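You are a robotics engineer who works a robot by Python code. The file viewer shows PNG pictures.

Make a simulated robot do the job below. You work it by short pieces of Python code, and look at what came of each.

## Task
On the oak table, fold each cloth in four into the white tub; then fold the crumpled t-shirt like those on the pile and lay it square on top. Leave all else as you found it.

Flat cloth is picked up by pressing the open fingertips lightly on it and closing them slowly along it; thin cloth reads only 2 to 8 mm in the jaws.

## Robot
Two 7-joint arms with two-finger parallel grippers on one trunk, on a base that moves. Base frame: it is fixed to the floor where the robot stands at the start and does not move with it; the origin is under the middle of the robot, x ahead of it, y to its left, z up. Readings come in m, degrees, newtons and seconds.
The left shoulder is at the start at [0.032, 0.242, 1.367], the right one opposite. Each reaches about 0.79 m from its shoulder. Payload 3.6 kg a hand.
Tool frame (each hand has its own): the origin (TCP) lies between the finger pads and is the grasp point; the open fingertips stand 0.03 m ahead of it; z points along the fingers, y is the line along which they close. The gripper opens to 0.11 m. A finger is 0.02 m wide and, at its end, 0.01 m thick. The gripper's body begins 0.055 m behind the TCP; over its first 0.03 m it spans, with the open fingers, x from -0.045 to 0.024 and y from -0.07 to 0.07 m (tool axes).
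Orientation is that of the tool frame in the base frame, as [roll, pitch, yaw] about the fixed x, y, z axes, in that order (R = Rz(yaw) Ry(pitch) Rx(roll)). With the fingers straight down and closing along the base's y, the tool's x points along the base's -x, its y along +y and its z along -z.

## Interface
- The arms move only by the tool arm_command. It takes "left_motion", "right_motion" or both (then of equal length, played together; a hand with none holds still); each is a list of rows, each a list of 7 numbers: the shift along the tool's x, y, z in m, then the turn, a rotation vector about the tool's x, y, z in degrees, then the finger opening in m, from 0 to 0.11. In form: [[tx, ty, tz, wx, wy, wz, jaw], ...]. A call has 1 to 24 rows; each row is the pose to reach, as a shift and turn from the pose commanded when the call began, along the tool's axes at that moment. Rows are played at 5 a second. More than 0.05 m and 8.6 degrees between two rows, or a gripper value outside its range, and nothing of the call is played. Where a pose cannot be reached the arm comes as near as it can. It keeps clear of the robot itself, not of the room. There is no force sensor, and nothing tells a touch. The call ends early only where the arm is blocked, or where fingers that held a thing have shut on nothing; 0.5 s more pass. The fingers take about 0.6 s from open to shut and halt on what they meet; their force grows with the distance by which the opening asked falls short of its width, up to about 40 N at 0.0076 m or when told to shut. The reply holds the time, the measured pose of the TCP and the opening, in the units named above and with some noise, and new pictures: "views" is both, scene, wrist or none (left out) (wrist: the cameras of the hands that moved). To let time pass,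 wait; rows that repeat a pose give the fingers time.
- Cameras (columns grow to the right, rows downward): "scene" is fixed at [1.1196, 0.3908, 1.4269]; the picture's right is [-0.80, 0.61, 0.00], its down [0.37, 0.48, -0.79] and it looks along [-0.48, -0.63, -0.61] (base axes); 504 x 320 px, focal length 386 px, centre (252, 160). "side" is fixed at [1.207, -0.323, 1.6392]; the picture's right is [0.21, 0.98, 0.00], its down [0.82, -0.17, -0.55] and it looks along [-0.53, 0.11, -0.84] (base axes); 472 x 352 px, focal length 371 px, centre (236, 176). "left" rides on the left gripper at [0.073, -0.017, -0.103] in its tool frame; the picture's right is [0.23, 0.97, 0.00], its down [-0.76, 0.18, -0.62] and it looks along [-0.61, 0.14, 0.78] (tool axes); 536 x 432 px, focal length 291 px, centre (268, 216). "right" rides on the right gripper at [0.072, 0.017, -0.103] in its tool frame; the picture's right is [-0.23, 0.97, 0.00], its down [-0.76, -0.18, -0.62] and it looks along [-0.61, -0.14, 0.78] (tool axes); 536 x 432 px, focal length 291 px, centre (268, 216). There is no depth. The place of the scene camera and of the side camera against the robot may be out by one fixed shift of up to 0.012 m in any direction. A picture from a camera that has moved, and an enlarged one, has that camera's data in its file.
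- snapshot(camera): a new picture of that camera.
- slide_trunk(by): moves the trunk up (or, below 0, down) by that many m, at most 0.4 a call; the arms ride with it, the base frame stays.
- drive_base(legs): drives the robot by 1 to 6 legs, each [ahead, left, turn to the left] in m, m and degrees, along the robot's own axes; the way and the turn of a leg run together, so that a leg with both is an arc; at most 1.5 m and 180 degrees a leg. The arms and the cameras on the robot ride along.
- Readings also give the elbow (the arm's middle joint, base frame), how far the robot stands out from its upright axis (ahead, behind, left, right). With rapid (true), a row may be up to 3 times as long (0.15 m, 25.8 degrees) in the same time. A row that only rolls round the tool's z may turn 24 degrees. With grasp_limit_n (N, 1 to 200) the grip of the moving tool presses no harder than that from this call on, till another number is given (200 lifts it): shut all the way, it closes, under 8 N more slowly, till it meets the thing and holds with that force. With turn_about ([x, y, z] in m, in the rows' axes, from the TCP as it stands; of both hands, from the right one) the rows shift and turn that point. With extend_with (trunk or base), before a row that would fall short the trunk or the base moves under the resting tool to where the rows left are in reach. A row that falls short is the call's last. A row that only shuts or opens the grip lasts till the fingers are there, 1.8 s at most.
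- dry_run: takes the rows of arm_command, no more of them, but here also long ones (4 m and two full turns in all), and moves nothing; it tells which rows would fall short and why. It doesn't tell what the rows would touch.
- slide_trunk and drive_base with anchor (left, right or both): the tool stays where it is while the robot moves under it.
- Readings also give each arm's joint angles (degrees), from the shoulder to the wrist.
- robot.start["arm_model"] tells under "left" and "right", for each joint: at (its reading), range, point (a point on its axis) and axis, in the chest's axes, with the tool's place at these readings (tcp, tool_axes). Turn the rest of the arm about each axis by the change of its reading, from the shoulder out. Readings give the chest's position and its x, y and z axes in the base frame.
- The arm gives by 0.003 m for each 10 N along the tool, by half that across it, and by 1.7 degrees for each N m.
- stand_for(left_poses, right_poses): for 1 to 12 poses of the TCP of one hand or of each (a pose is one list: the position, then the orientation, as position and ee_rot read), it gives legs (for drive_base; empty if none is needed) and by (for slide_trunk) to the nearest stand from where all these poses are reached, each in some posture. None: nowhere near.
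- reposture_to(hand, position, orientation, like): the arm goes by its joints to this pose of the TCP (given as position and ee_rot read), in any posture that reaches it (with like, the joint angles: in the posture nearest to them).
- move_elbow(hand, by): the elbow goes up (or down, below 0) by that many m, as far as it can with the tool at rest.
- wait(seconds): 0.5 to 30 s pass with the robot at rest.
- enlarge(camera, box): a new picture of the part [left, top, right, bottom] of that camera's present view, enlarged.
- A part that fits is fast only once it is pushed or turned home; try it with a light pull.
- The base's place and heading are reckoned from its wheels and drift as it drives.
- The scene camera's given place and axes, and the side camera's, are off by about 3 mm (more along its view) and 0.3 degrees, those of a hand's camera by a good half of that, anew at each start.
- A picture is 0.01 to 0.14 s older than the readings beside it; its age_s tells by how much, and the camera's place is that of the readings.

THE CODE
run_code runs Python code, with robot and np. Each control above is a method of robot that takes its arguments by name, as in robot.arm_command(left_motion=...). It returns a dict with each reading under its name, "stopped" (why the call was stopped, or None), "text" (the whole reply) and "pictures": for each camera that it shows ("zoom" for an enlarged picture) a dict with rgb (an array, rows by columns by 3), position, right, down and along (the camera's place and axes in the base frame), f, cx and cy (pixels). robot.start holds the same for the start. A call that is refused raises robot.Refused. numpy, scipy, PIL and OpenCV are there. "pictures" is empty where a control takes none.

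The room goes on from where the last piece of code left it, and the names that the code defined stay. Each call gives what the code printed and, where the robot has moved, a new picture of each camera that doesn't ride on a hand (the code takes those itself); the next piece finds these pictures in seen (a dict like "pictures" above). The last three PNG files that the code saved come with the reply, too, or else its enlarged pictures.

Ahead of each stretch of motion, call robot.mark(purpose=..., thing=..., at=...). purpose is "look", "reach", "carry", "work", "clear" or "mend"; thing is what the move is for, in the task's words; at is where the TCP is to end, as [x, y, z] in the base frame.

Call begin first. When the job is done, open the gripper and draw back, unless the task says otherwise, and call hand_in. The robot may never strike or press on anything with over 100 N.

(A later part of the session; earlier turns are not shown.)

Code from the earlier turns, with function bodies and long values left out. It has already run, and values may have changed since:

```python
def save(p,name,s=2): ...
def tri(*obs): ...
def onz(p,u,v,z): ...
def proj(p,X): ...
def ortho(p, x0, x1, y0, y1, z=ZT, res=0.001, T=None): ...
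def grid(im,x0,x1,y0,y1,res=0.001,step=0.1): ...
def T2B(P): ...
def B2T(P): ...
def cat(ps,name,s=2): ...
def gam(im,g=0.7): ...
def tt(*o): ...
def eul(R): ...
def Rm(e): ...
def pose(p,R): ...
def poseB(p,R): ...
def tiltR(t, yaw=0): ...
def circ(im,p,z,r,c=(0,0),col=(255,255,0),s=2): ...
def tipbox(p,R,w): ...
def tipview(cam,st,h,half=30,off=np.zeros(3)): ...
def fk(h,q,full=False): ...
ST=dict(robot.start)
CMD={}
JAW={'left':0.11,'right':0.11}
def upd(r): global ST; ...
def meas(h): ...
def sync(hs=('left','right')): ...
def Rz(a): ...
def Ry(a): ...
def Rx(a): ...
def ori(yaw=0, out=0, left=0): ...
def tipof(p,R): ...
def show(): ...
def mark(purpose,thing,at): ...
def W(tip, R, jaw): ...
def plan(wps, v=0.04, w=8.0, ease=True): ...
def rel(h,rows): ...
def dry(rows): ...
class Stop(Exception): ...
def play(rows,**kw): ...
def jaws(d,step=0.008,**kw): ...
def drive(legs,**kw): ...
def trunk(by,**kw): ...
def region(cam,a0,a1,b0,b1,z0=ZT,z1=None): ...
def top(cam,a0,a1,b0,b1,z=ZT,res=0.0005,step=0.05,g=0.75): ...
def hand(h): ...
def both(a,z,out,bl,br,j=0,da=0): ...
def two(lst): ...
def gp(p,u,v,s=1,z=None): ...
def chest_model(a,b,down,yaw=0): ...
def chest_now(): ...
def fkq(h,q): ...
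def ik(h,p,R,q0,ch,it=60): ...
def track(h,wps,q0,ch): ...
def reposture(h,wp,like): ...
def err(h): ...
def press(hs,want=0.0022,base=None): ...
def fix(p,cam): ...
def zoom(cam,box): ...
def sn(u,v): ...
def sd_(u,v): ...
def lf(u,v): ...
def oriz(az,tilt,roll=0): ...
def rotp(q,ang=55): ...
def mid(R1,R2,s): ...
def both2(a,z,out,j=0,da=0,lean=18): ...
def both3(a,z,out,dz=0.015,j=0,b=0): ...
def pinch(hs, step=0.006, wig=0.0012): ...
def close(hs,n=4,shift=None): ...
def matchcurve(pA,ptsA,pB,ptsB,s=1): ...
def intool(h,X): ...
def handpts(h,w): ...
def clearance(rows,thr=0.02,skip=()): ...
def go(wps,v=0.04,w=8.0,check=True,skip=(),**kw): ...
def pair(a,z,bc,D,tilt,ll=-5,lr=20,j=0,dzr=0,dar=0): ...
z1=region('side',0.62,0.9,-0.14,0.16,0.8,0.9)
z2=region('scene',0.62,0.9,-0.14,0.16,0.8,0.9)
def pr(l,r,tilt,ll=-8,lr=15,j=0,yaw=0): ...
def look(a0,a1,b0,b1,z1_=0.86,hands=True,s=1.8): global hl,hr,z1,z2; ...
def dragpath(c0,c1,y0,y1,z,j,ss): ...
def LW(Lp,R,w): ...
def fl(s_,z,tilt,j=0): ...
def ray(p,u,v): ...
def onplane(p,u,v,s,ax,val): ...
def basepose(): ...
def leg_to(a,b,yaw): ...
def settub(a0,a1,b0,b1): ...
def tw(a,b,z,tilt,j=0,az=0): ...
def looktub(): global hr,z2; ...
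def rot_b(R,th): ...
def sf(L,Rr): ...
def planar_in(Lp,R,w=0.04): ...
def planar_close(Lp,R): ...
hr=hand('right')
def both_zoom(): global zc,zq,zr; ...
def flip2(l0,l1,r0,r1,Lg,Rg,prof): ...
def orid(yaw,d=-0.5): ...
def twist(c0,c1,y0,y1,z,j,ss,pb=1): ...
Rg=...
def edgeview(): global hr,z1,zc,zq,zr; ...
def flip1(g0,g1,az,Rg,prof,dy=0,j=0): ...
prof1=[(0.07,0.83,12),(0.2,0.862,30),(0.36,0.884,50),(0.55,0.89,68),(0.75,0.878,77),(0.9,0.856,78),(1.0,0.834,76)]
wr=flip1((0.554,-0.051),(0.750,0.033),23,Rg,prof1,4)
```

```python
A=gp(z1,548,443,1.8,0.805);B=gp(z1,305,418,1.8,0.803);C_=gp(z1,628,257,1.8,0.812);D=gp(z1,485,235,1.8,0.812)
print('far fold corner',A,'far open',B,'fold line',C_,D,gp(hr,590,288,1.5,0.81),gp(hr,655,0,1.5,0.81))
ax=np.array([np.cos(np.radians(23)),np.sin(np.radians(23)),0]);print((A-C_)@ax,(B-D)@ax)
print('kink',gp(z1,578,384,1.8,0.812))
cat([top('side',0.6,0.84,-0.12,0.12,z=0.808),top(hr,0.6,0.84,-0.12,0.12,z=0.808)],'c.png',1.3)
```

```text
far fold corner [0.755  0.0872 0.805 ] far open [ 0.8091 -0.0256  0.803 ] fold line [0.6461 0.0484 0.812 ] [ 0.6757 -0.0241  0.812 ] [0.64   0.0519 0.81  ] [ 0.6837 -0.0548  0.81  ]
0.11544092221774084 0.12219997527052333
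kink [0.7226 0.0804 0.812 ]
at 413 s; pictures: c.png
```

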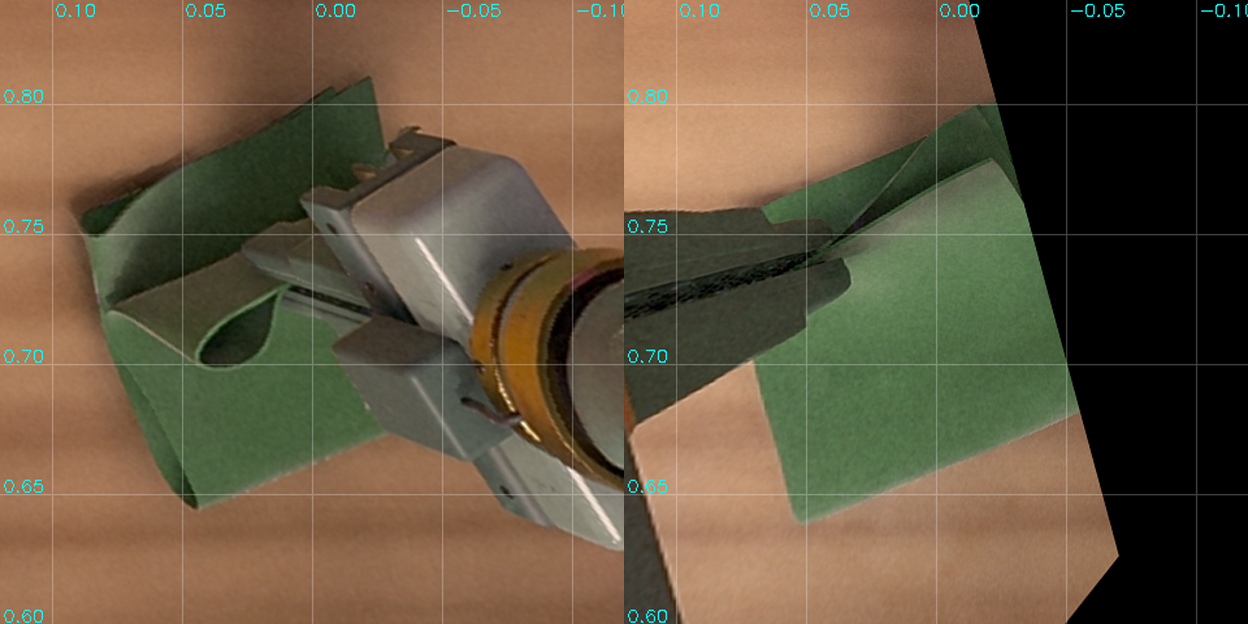

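```python
mark('clear','green cloth',(0.78,0.045,0.89))
def Rf(th,az=23,dy=4): return Rz(az+dy)@Ry(th)@Rz(-az)@Rg
go({'right':[W((0.753,0.034,0.830),Rf(74),0.016),W((0.767,0.040,0.830),Rf(70),0.032),W((0.784,0.047,0.832),Rf(65),0.042),W((0.782,0.046,0.865),Rf(63),0.046)]},v=0.012,w=5);show()
look(0.6,0.85,-0.10,0.12,0.87)
cat([top('side',0.6,0.84,-0.12,0.12,z=0.81),top(hr,0.6,0.84,-0.12,0.12,z=0.81)],'c.png',1.3)
```

```text
left tip [0.6986 0.2902 0.9299] err mm [-1.5  0.2 -0.1] z [ 0.26 -0.48 -0.84] w 0.0399 q [ 46.  75. -56. 115. 105. -60. -38.] elb [0.4  0.55 1.17]
right tip [0.7811 0.0465 0.8647] err mm [-1.   0.4 -0.3] z [-0.    0.09 -1.  ] w 0.0446 q [ 80.   0. -93.  59. 106. -89. -34.] elb [ 0.62 -0.2   1.15]
base [0.2605 0.0164] -0.5 chest [0.2986 0.0155 1.2382] pitch 6.1 trunk [-0.352, 0.411] t 414.7
at 415 s; pictures: scene, side, a.png, b.png, c.png
```

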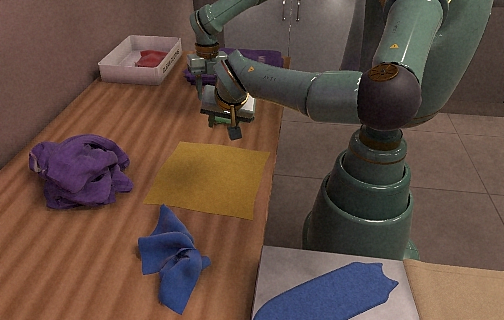

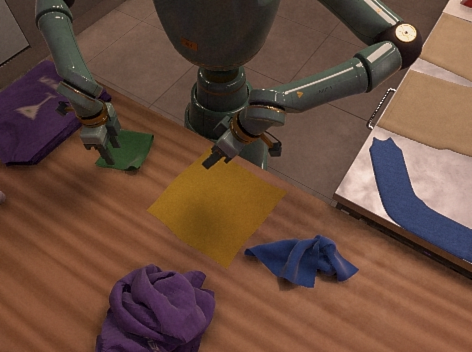

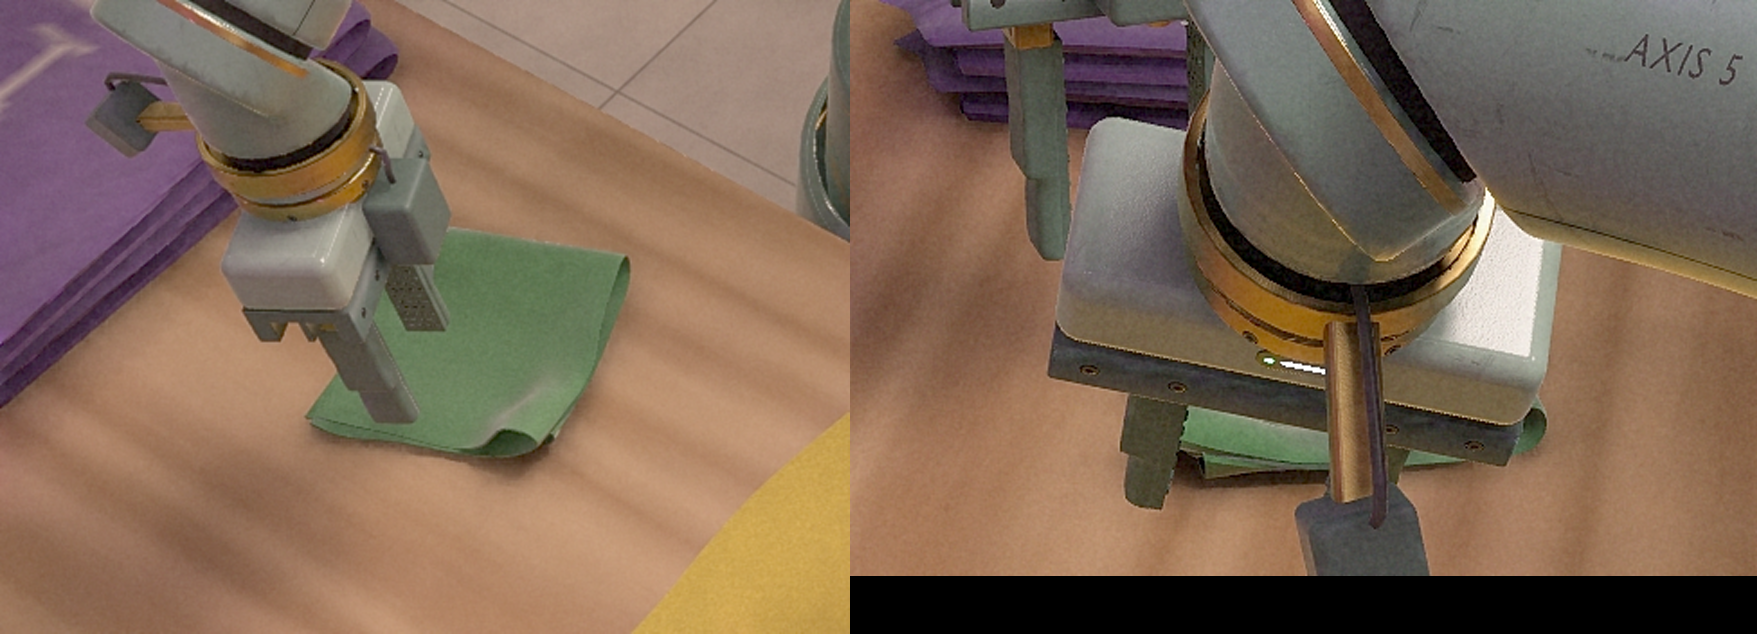

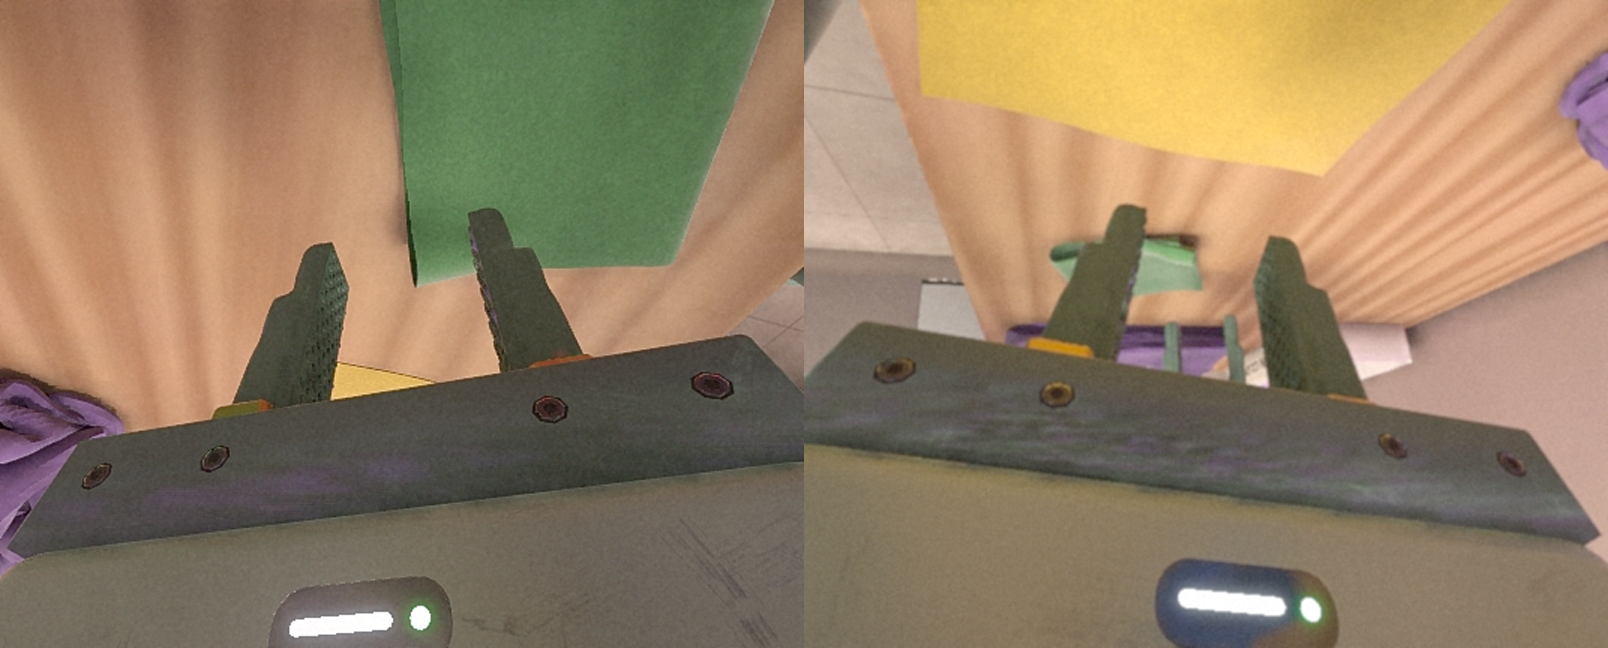

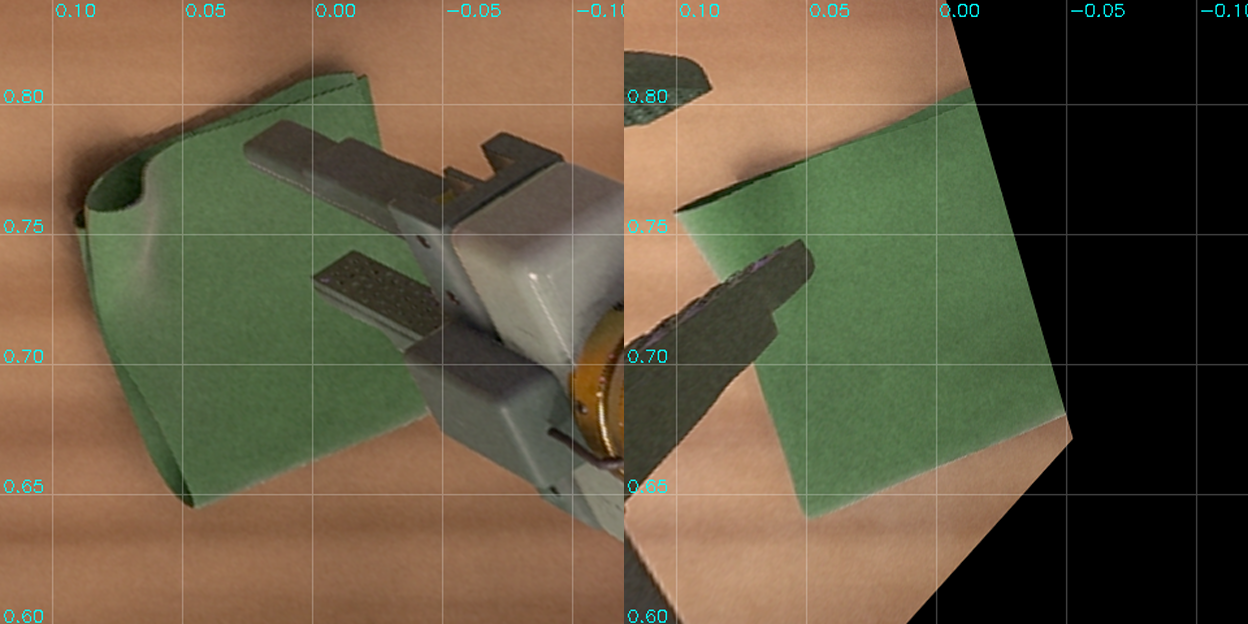

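```python
def packet_to_edge(c0,c1,y0,y1,name):
    mark('reach',name+': folded packet',(*c0,0.83))
    go({'right':[W((*c0,0.835),orid(y0),0.05),W((*c0,0.7995),orid(y0),0.05)]},v=[0.025,0.012]);print(err('right'))
    press(['right'],0.0014)
    zc=tipof(*CMD['right'])[2]
    mark('work',name+': slide the packet to the edge',(*c1,0.83))
    go({'right':[W((*c1,zc+0.001),orid(y1),0.05)]},v=0.018);print(err('right'))
packet_to_edge(np.array([0.735,0.021]),np.array([0.607,-0.039]),112,110,'green cloth')
cat([top('side',0.5,0.72,-0.16,0.06,z=0.81),top(hand('right'),0.5,0.72,-0.16,0.06,z=0.81)],'c.png',1.3)
Rg=oriz(27,64,90)
wr=[W((0.606,-0.040,0.835),ori(110,4),0.05),W((0.58,-0.062,0.856),oriz(27,38,88),0.052),W((0.515,-0.09,0.842),oriz(27,59,90),0.056),LW((0.505,-0.092,0.772),Rg,0.058)]
mark('reach','green cloth: fold of the packet',(0.535,-0.075,0.815))
go({'right':wr},v=0.03,skip=('table',));show()
edgeview()
```

```text
[-0.0002  0.0009  0.0013]
press {'right': (np.float64(0.7995), np.float64(1.3))}
[-0.0001  0.0014  0.0014]
left tip [0.6986 0.2902 0.9299] err mm [-1.5  0.2 -0.1] z [ 0.26 -0.48 -0.84] w 0.0399 q [ 46.  75. -57. 115. 105. -60. -38.] elb [0.4  0.55 1.17]
right tip [ 0.5159 -0.086   0.7985] err mm [-0.5  0.3  0.4] z [ 0.8   0.41 -0.44] w 0.0587 q [  40.   41. -127.  121.  -30.  -94.   45.] elb [ 0.44 -0.42  1.02]
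base [0.2604 0.0163] -0.5 chest [0.2983 0.0157 1.2388] pitch 6.0 trunk [-0.352, 0.411] t 421.6
at 422 s; pictures: scene, side, c.png, a.png, b.png
```

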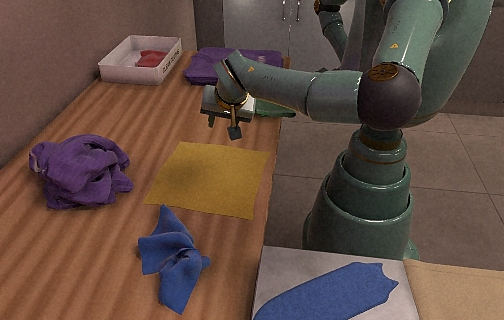

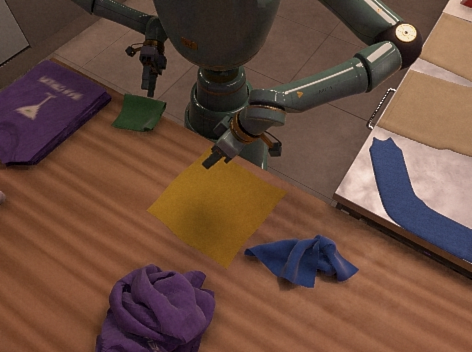

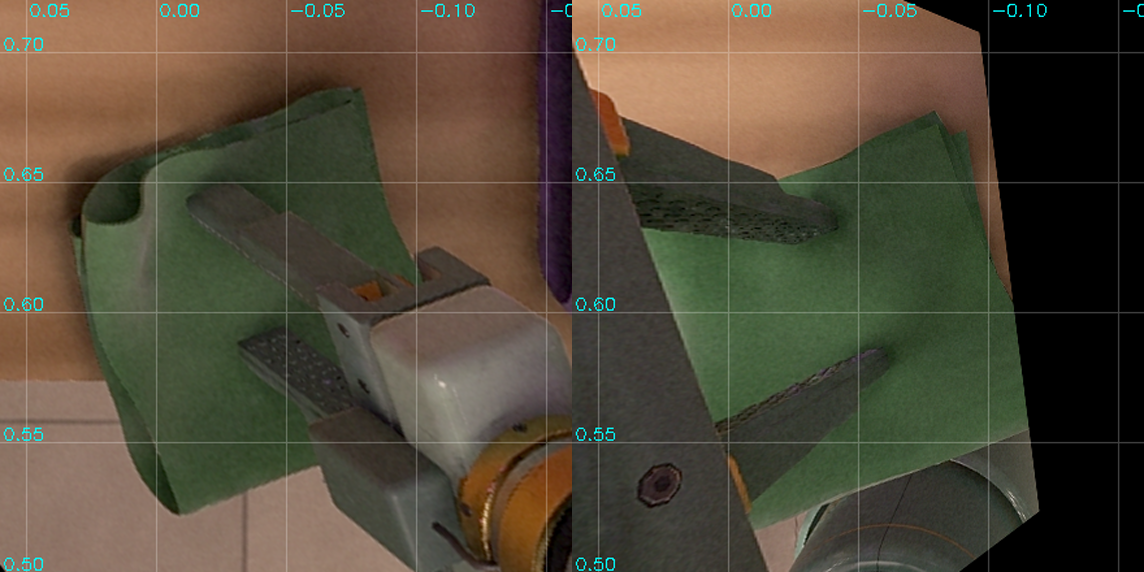

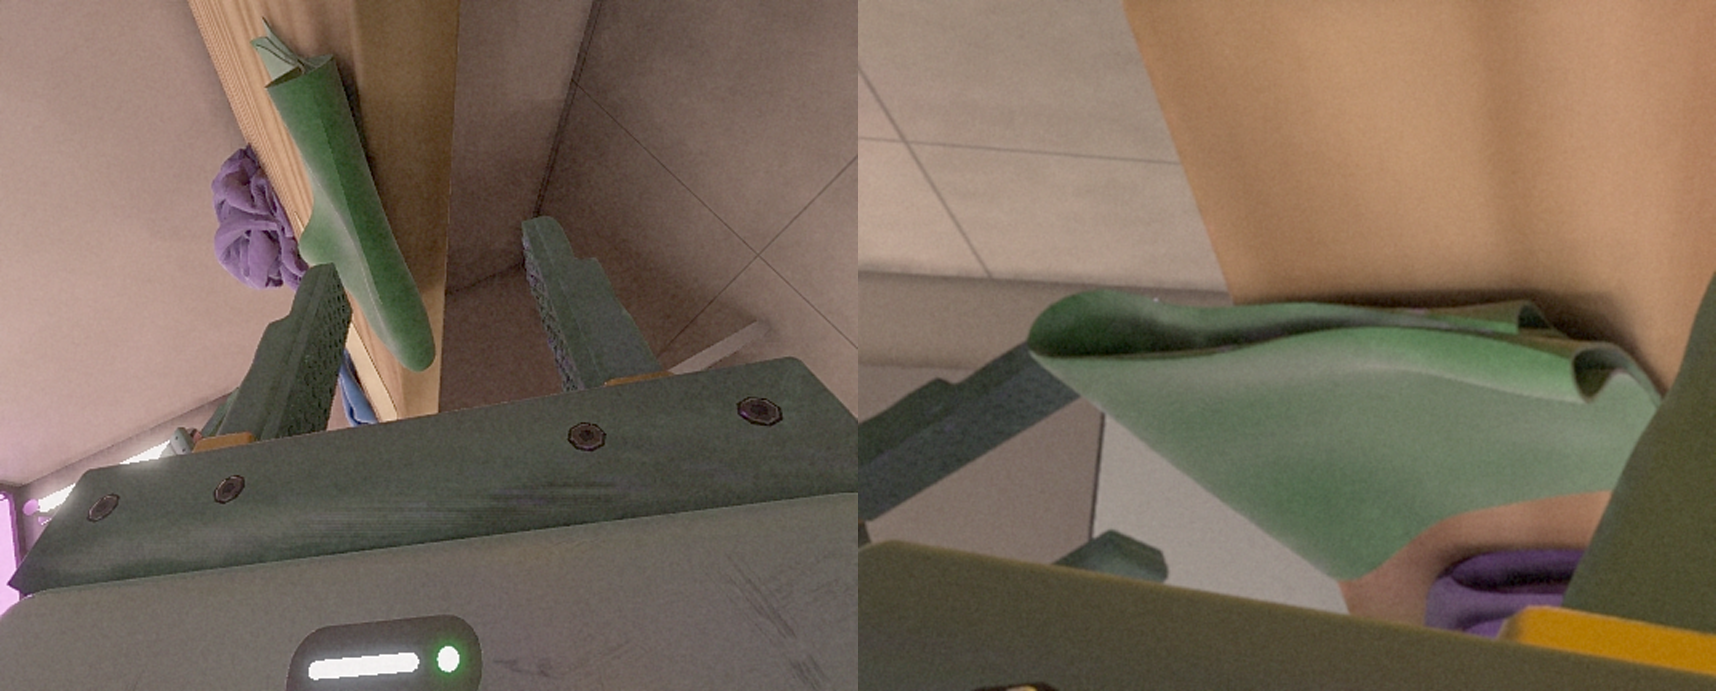

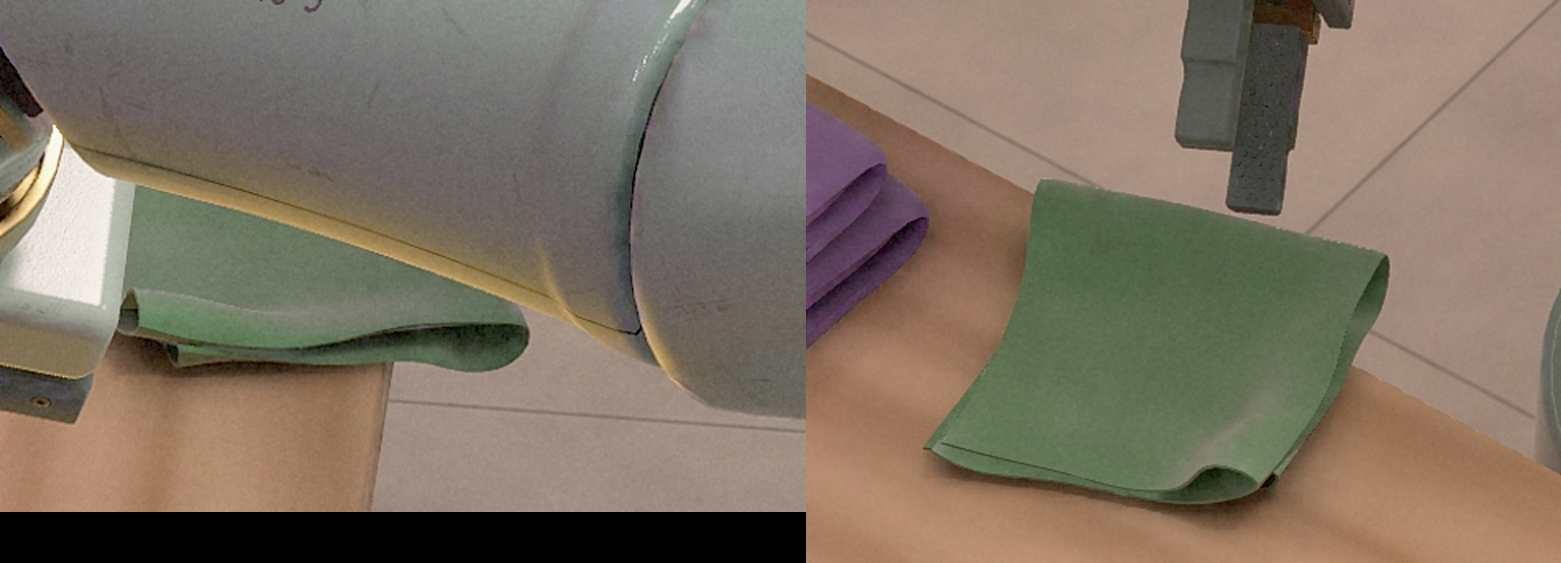

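```python
def grab_and_go(Lp,Rg,name,bt,az):
    a,b=Lp
    go({'right':[LW((a,b,0.776),Rg,0.056),LW((a,b,0.793),Rg,0.034),LW((a+0.001,b,0.800),Rg,0.014),LW((a+0.001,b,0.803),Rg,0.0),LW((a+0.002,b,0.807),Rg,0.0)]},v=[0.018,0.012,0.01,0.005,0.005],skip=('table',));print('w',ST['right_width'])
    if ST['right_width']<0.001: raise Stop('empty')
    mark('carry',name+' into the tub',(1.06,bt,0.86))
    go({'right':[W((a+0.015,b+0.004,0.835),Rg,0),W((0.66,b-0.02,0.92),oriz(18,54,90),0),W((0.80,-0.15,1.0),oriz(az-21,42,90),0)]},v=[0.015,0.03,0.035],skip=('table',));print('w',ST['right_width'])
grab_and_go((0.555,-0.058),Rg,'green cloth',-0.215,7)
drive([leg_to(0.335,-0.05,20)]);JAW['right']=0.0
go({'right':[tw(1.15,-0.215,0.99,34,az=7)]},v=0.04);show()
looktub();hl=hand('left');z1=region('side',0.7,1.0,0.1,0.5)
cat([gam(hl['rgb'],0.7),z1],'b.png',1.5)
```

```text
w 0.004
w 0.004
left tip [0.6472 0.3604 0.9301] err mm [ 1.1 -0.1 -0.2] z [ 0.41 -0.36 -0.84] w 0.0399 q [ 46.  75. -56. 115. 105. -60. -38.] elb [0.28 0.5  1.17]
right tip [ 1.1506 -0.2142  0.9895] err mm [ 0.6  0.8 -0.5] z [ 0.56  0.07 -0.83] w 0.004 q [ 79.  42. -68.  54.  79. -71. -43.] elb [ 0.77 -0.35  1.18]
base [ 0.3368 -0.0513] 20.2 chest [ 0.3702 -0.038   1.2386] pitch 6.1 trunk [-0.352, 0.411] t 432.3
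at 434 s; pictures: scene, side, a.png, b.png
```

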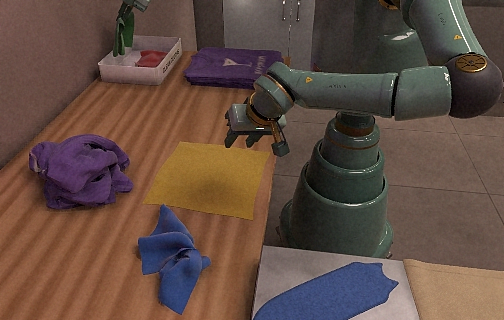

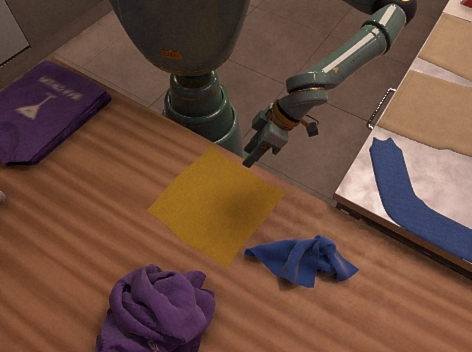

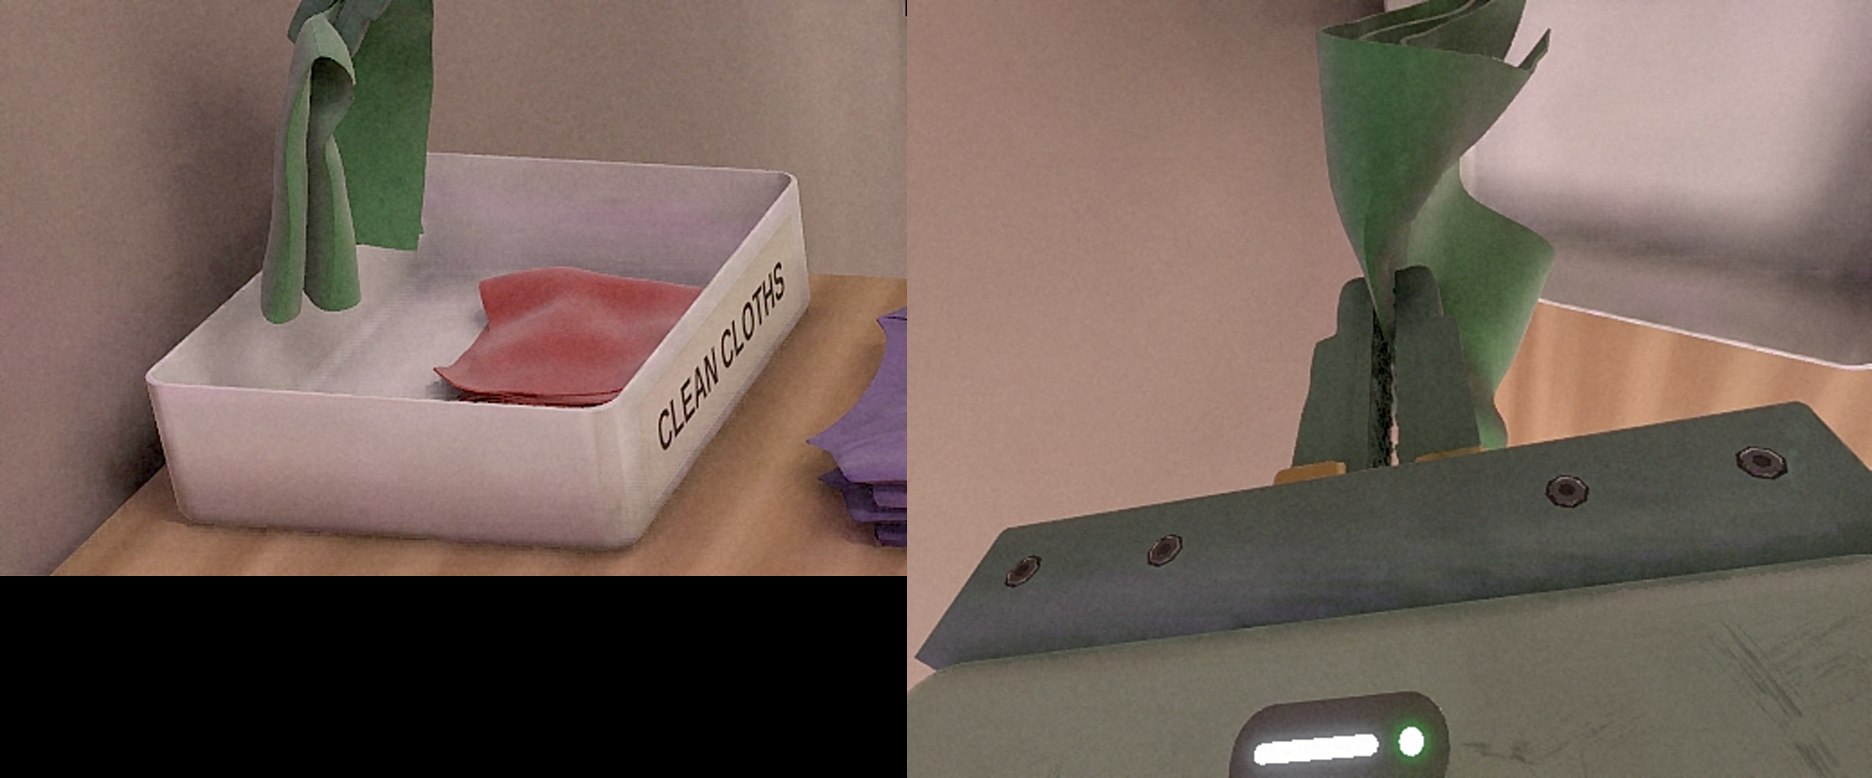

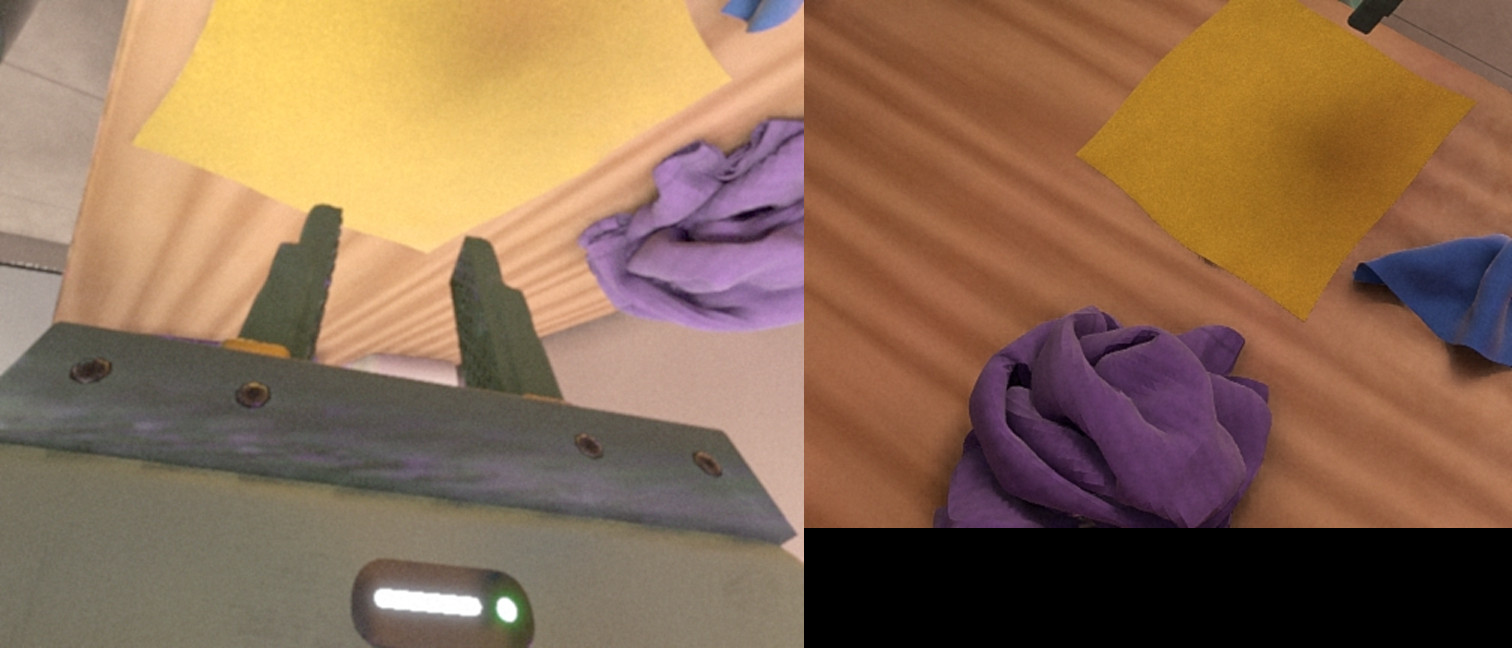

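```python
print('left rim',gp(hr,1540-907,299,1.8,0.868),gp(hr,1845-907,367,1.8,0.868),'far rim',gp(hr,1385-907,5,1.8,0.868),gp(hr,1461-907,170,1.8,0.868))
print('yellow FR',gp(hl,428,252,1.5),gp(z1,1077-804,155,1.5),'FL',gp(hl,731,82,1.5),gp(z1,1306-804,319,1.5))
print('lower right corner',tt((z2,418/1.8,248/1.8),(hr,(1537-907)/1.8,70/1.8)),tt((z2,423/1.8,234/1.8),(hr,(1548-907)/1.8,30/1.8)))
print('lower left',tt((z2,352/1.8,305/1.8),(hr,(1552-907)/1.8,250/1.8)))
```

```text
left rim [ 1.1492 -0.1417  0.868 ] [ 1.0233 -0.1405  0.868 ] far rim [ 1.2244 -0.2688  0.868 ] [ 1.1917 -0.2033  0.868 ]
yellow FR [0.8373 0.1942 0.8   ] [0.8404 0.188  0.8   ] FL [0.8547 0.445  0.8   ] [0.8535 0.444  0.8   ]
lower right corner (array([ 1.1431, -0.2519,  0.8924]), array([0.0042, 0.0042])) (array([ 1.142 , -0.2629,  0.8941]), array([0.0017, 0.0017]))
lower left (array([ 1.1398, -0.1819,  0.8908]), array([0.0023, 0.0023]))
at 434 s; pictures: none, as the robot has not moved
```

```python
bt=-0.217
def lay1(bt,az,dz=0):
    go({'right':[tw(1.168,bt,0.925+dz,37,az=az),tw(1.155,bt,0.906+dz,38,az=az),tw(1.127,bt,0.884+dz,38,az=az),tw(1.100,bt,0.860+dz,34,az=az),tw(1.083,bt,0.844+dz,29,az=az)]},v=[0.025,0.012,0.012,0.012,0.012])
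lay1(bt,6);looktub()
```

```text
at 437 s; pictures: scene, side, a.png
```

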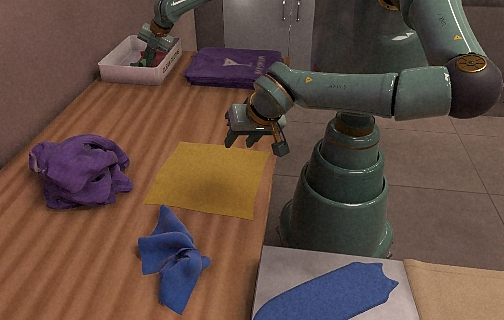

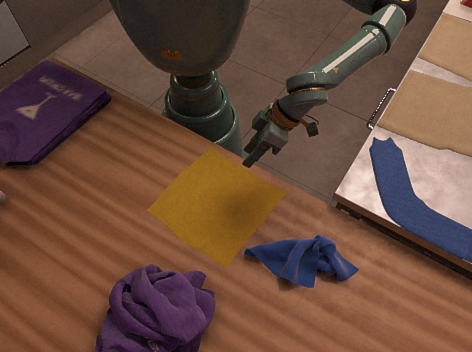

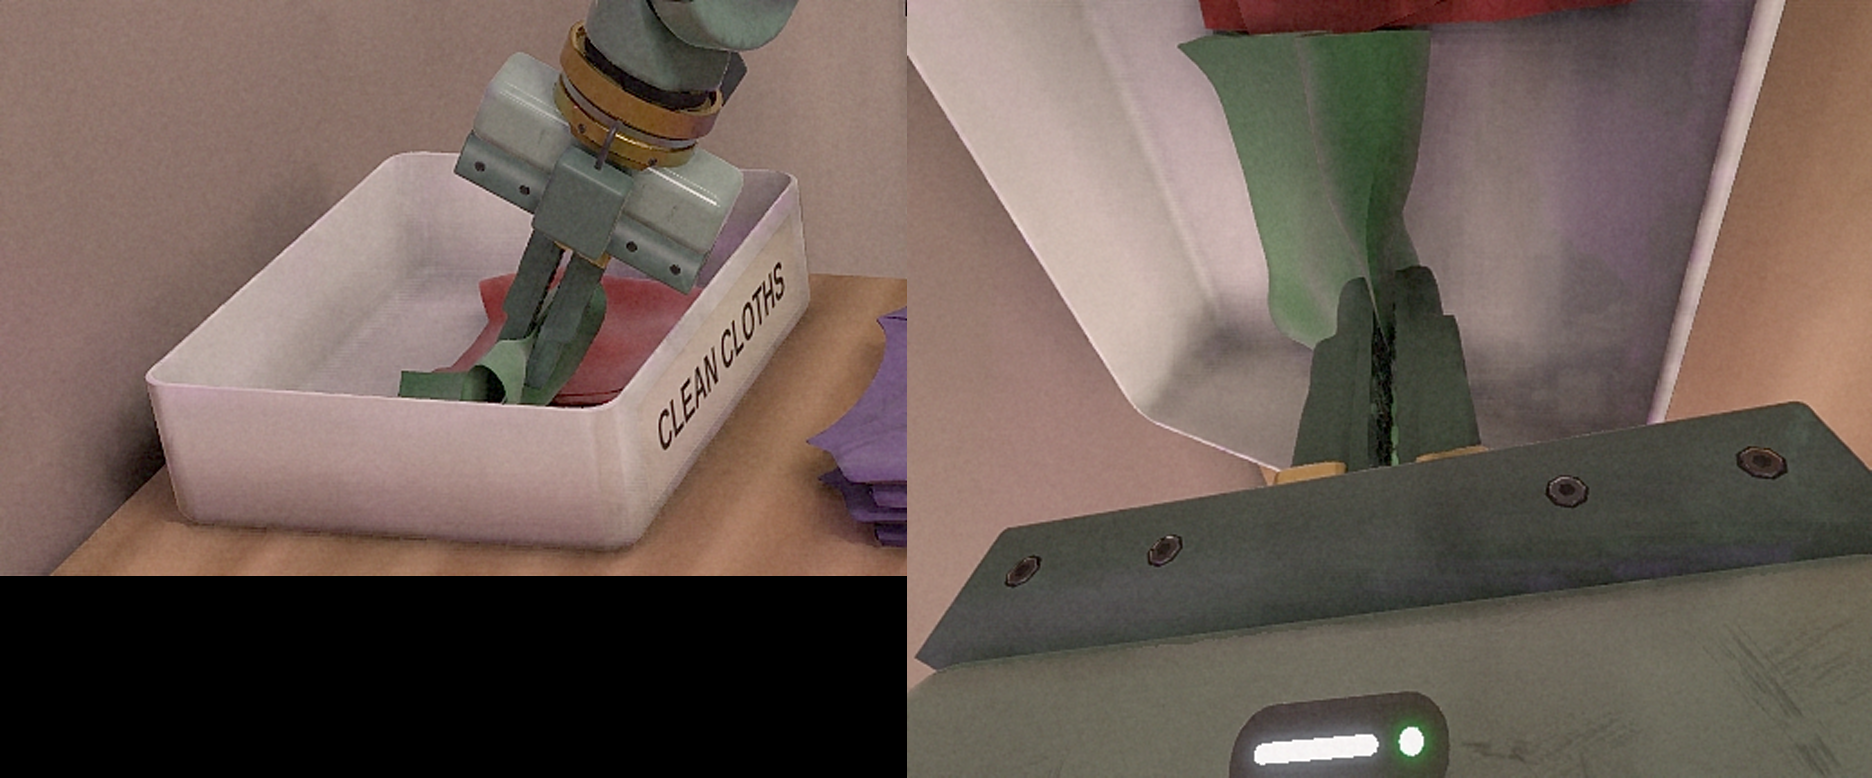

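```python
def lay2(bt,az,name,dz=0,a=1.072):
    go({'right':[tw(a,bt,0.829+dz,24,az=az)]},v=0.012,w=4)
    mark('clear',name,(1.045,bt,0.93))
    go({'right':[tw(a-0.002,bt,0.829+dz,22,0.022,az),tw(a-0.008,bt,0.836+dz,20,0.04,az),tw(a-0.012,bt,0.905,22,0.04,az)]},v=[0.01,0.01,0.025],w=4)
lay2(bt,6,'green cloth');looktub()
cat([top(hr,0.99,1.25,-0.33,-0.1,z=0.812)],'c.png',1.3)
```

```text
at 439 s; pictures: scene, side, a.png, c.png
```

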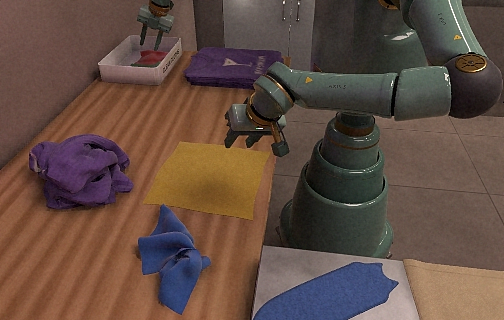

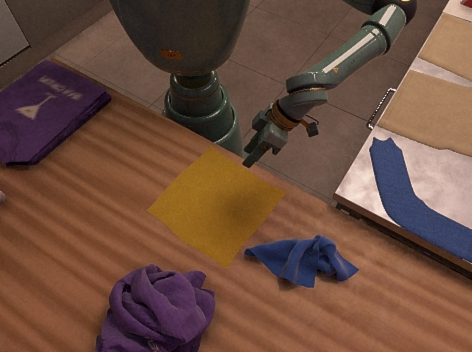

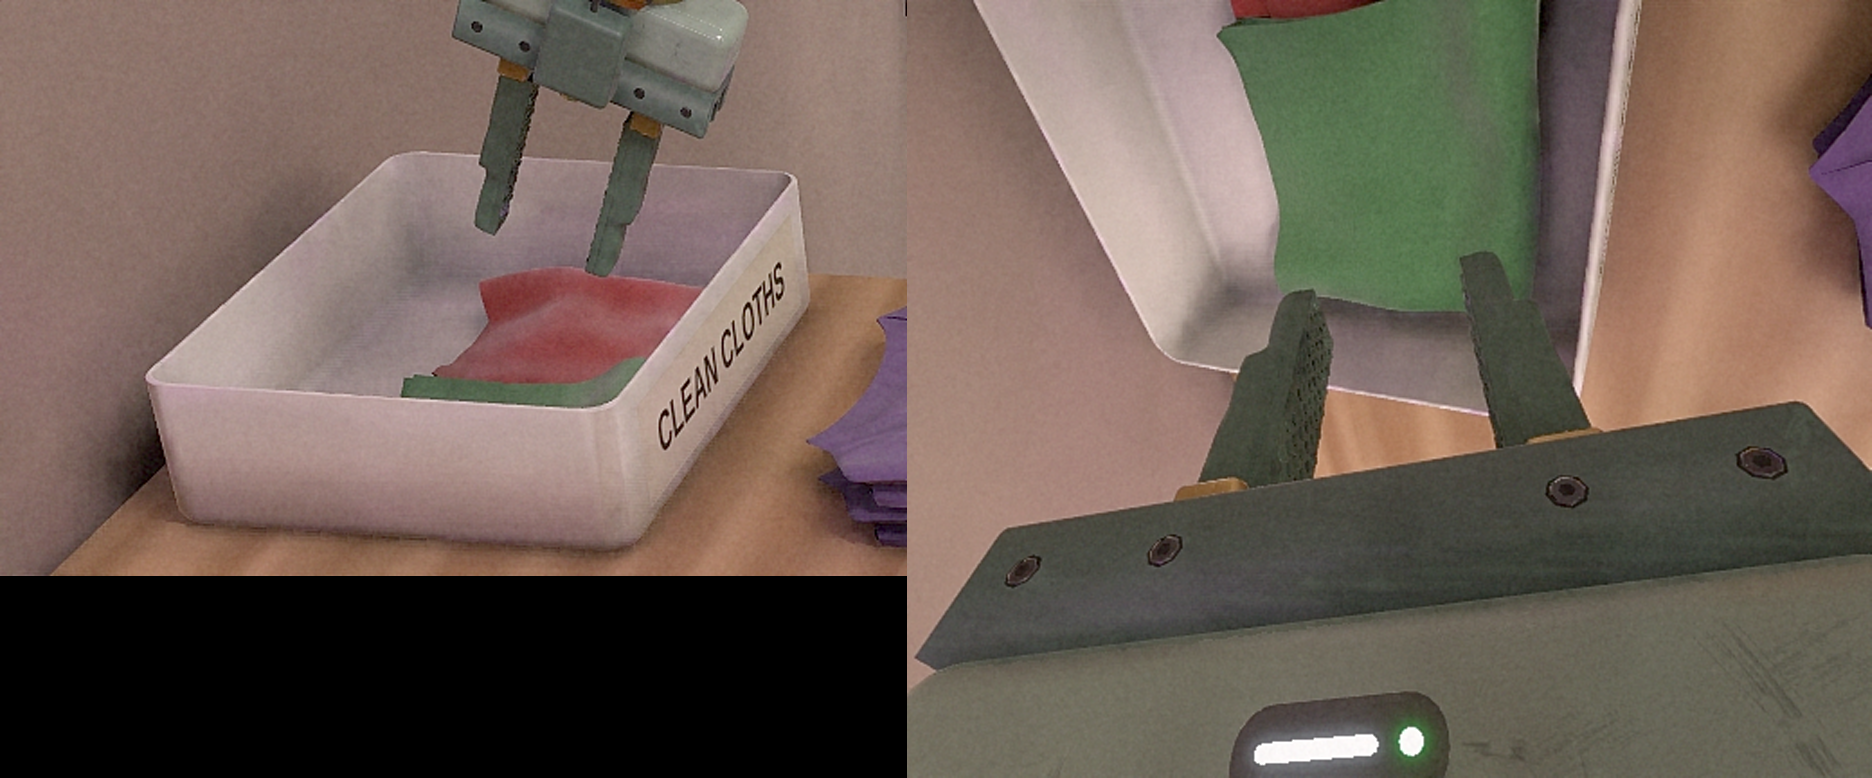

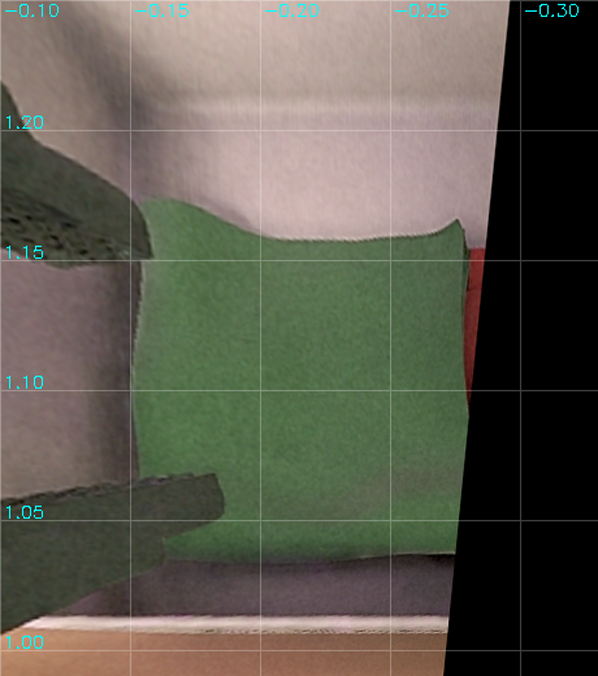

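```python
mark('reach','yellow cloth',(0.718,0.325,0.83))
go({'right':[W((1.0,-0.2,0.95),oriz(8,26,90),0.04),W((0.80,-0.05,0.93),Rz(20)@ori(90,28,18),0.04)]},v=0.045)
drive([leg_to(0.26,0.035,0)])
go({'left':[W((0.718,0.325,0.86),ori(-93),0.10)]},v=0.04);show()
hl=hand('left');hr=hand('right')
cat([top(hl,0.54,0.9,0.15,0.5),top('side',0.54,0.9,0.15,0.5)],'c.png',1)
cat([gam(hr['rgb'],0.7),gam(hl['rgb'],0.7)],'b.png',1.5)
```

```text
left tip [0.7175 0.3257 0.8596] err mm [-0.4  0.8 -0.4] z [-0. -0. -1.] w 0.1 q [  60.   52.  -70.   99.   99. -101.  -18.] elb [0.49 0.51 1.12]
right tip [ 0.6952 -0.1251  0.9306] err mm [0.  0.7 0.5] z [ 0.47  0.27 -0.84] w 0.0399 q [ 60.  56. -76. 131.  63. -78.  15.] elb [ 0.48 -0.45  1.13]
base [0.2567 0.0368] -0.20000000000000284 chest [0.2948 0.0351 1.2385] pitch 6.0 trunk [-0.352, 0.411] t 444.4
at 444 s; pictures: scene, side, c.png, b.png
```

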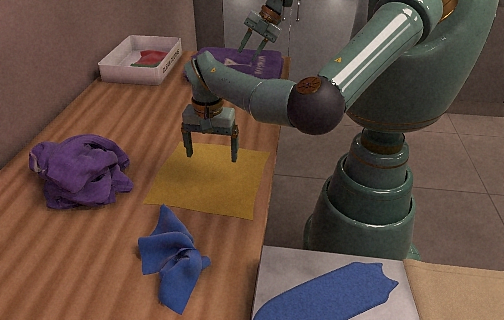

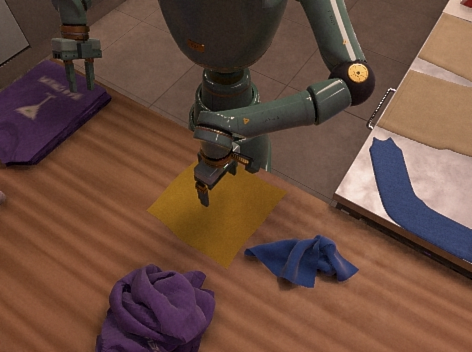

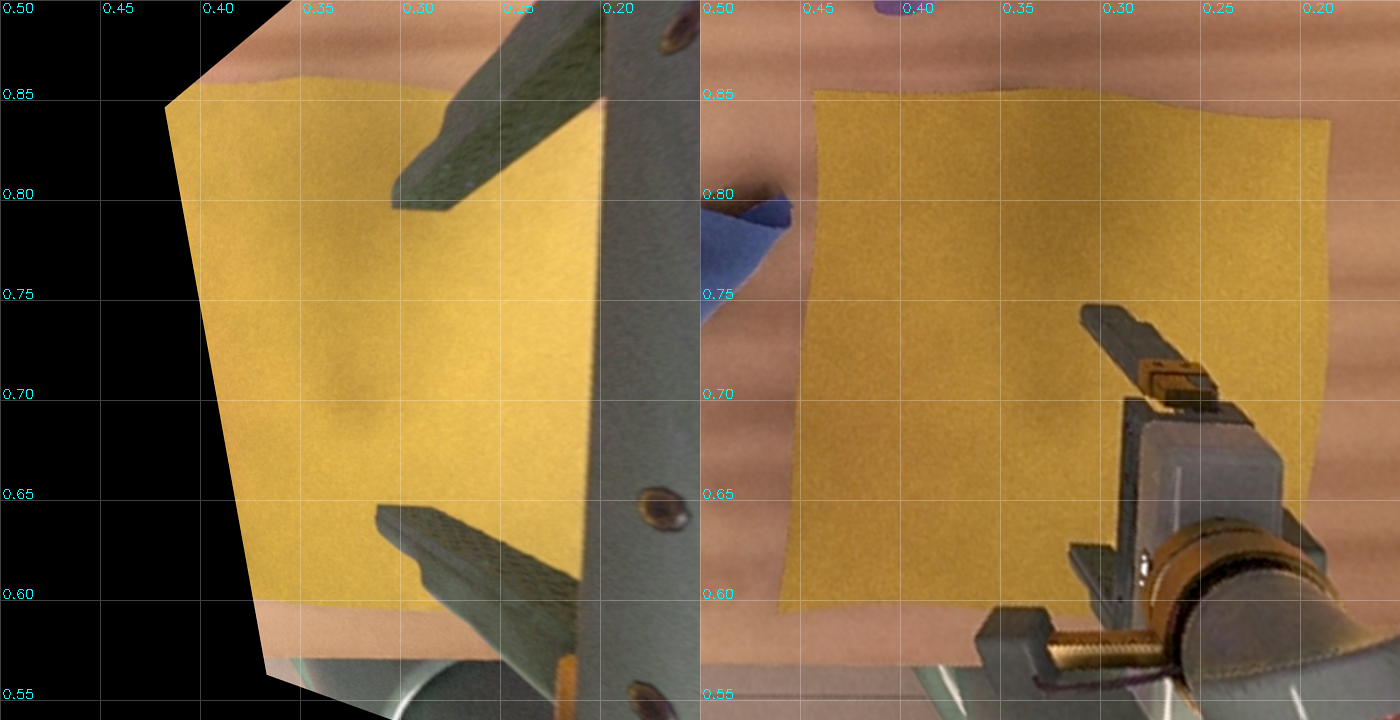

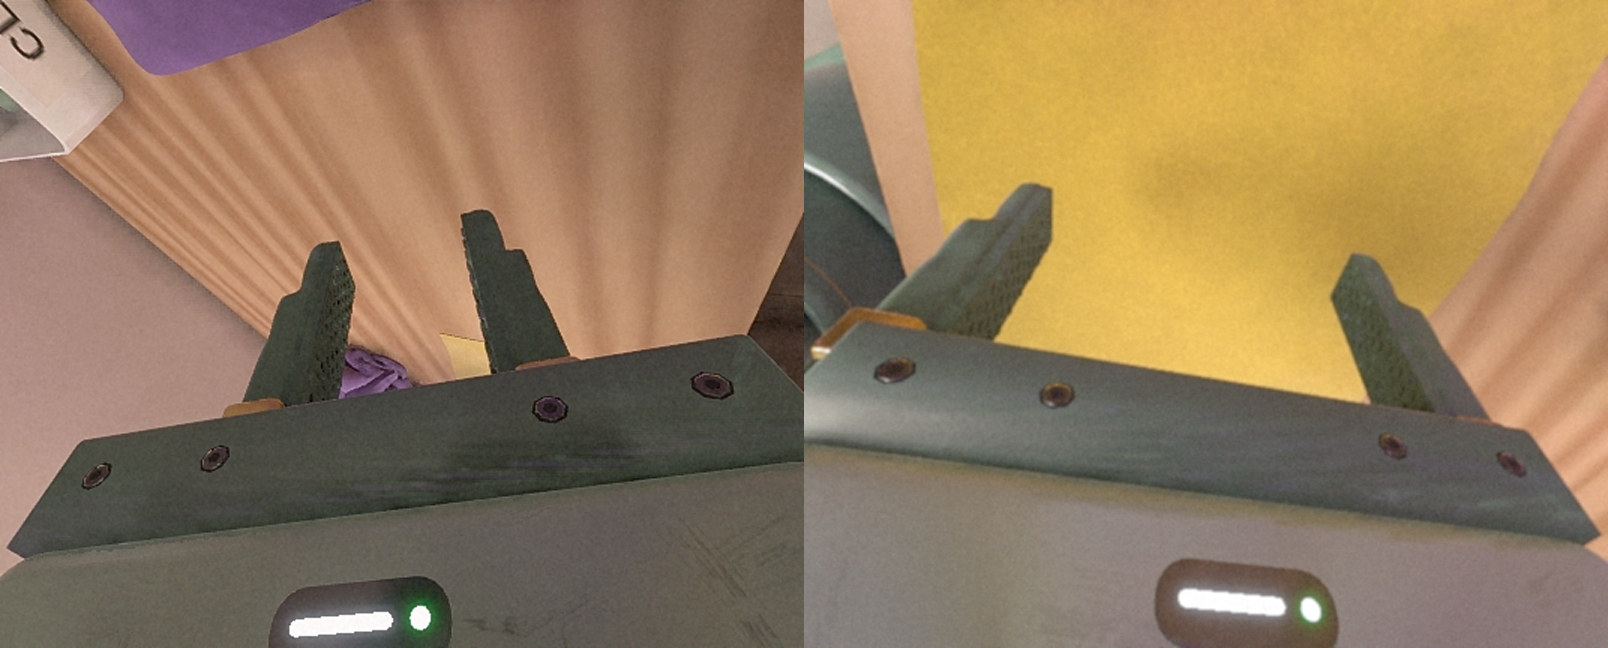

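```python
b0={'left':err('left')[2]}
go({'left':[W((0.718,0.325,0.815),ori(-93),0.10),W((0.718,0.325,0.7985),ori(-93),0.10)]},v=[0.025,0.008]);print(err('left'))
press(['left'],0.0022,b0)
zc=tipof(*CMD['left'])[2]
Rg=oriz(24,64,90);Lg=oriz(-24,64,-90)
wl=[W((0.718,0.305,zc),ori(-93),0.10),W((0.715,0.17,zc),ori(-91.5),0.10),W((0.705,0.06,zc),ori(-90),0.10),W((0.675,0.037,zc),ori(-89.8),0.10)]
wr=[W((0.685,-0.125,0.925),ori(90,30,18),0.04),W((0.59,-0.11,0.875),oriz(24,44,88),0.05),W((0.515,-0.095,0.84),oriz(24,61,90),0.056),LW((0.512,-0.09,0.768),Rg,0.056)]
mark('work','yellow cloth: slide it to the front edge',(0.675,0.037,0.83))
go({'left':wl,'right':wr},v=[0.012,0.022,0.022,0.018],skip=('table',));show()
hl=hand('left');hr=hand('right')
cat([top(hl,0.5,0.85,-0.15,0.2),top('side',0.5,0.85,-0.15,0.2)],'c.png',1)
cat([gam(hr['rgb'],0.7),gam(hl['rgb'],0.7)],'b.png',1.5)
```

```text
[-0.0004  0.0007  0.0012]
press {'left': (np.float64(0.7985), np.float64(1.2))}
left tip [0.6751 0.0372 0.8   ] err mm [0.2 0.3 1.5] z [-0. -0. -1.] w 0.1 q [  59.   10.  -82.   84.   87. -105.   16.] elb [0.57 0.3  1.05]
right tip [ 0.5225 -0.0854  0.7924] err mm [-0.7 -0.4 -0.7] z [ 0.82  0.37 -0.44] w 0.0564 q [  20.   49. -101.  120.  -43.  -77.   33.] elb [ 0.36 -0.43  1.02]
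base [0.2567 0.0368] -0.20000000000000284 chest [0.2947 0.0351 1.2384] pitch 6.0 trunk [-0.352, 0.411] t 450.2
at 450 s; pictures: scene, side, c.png, b.png
```

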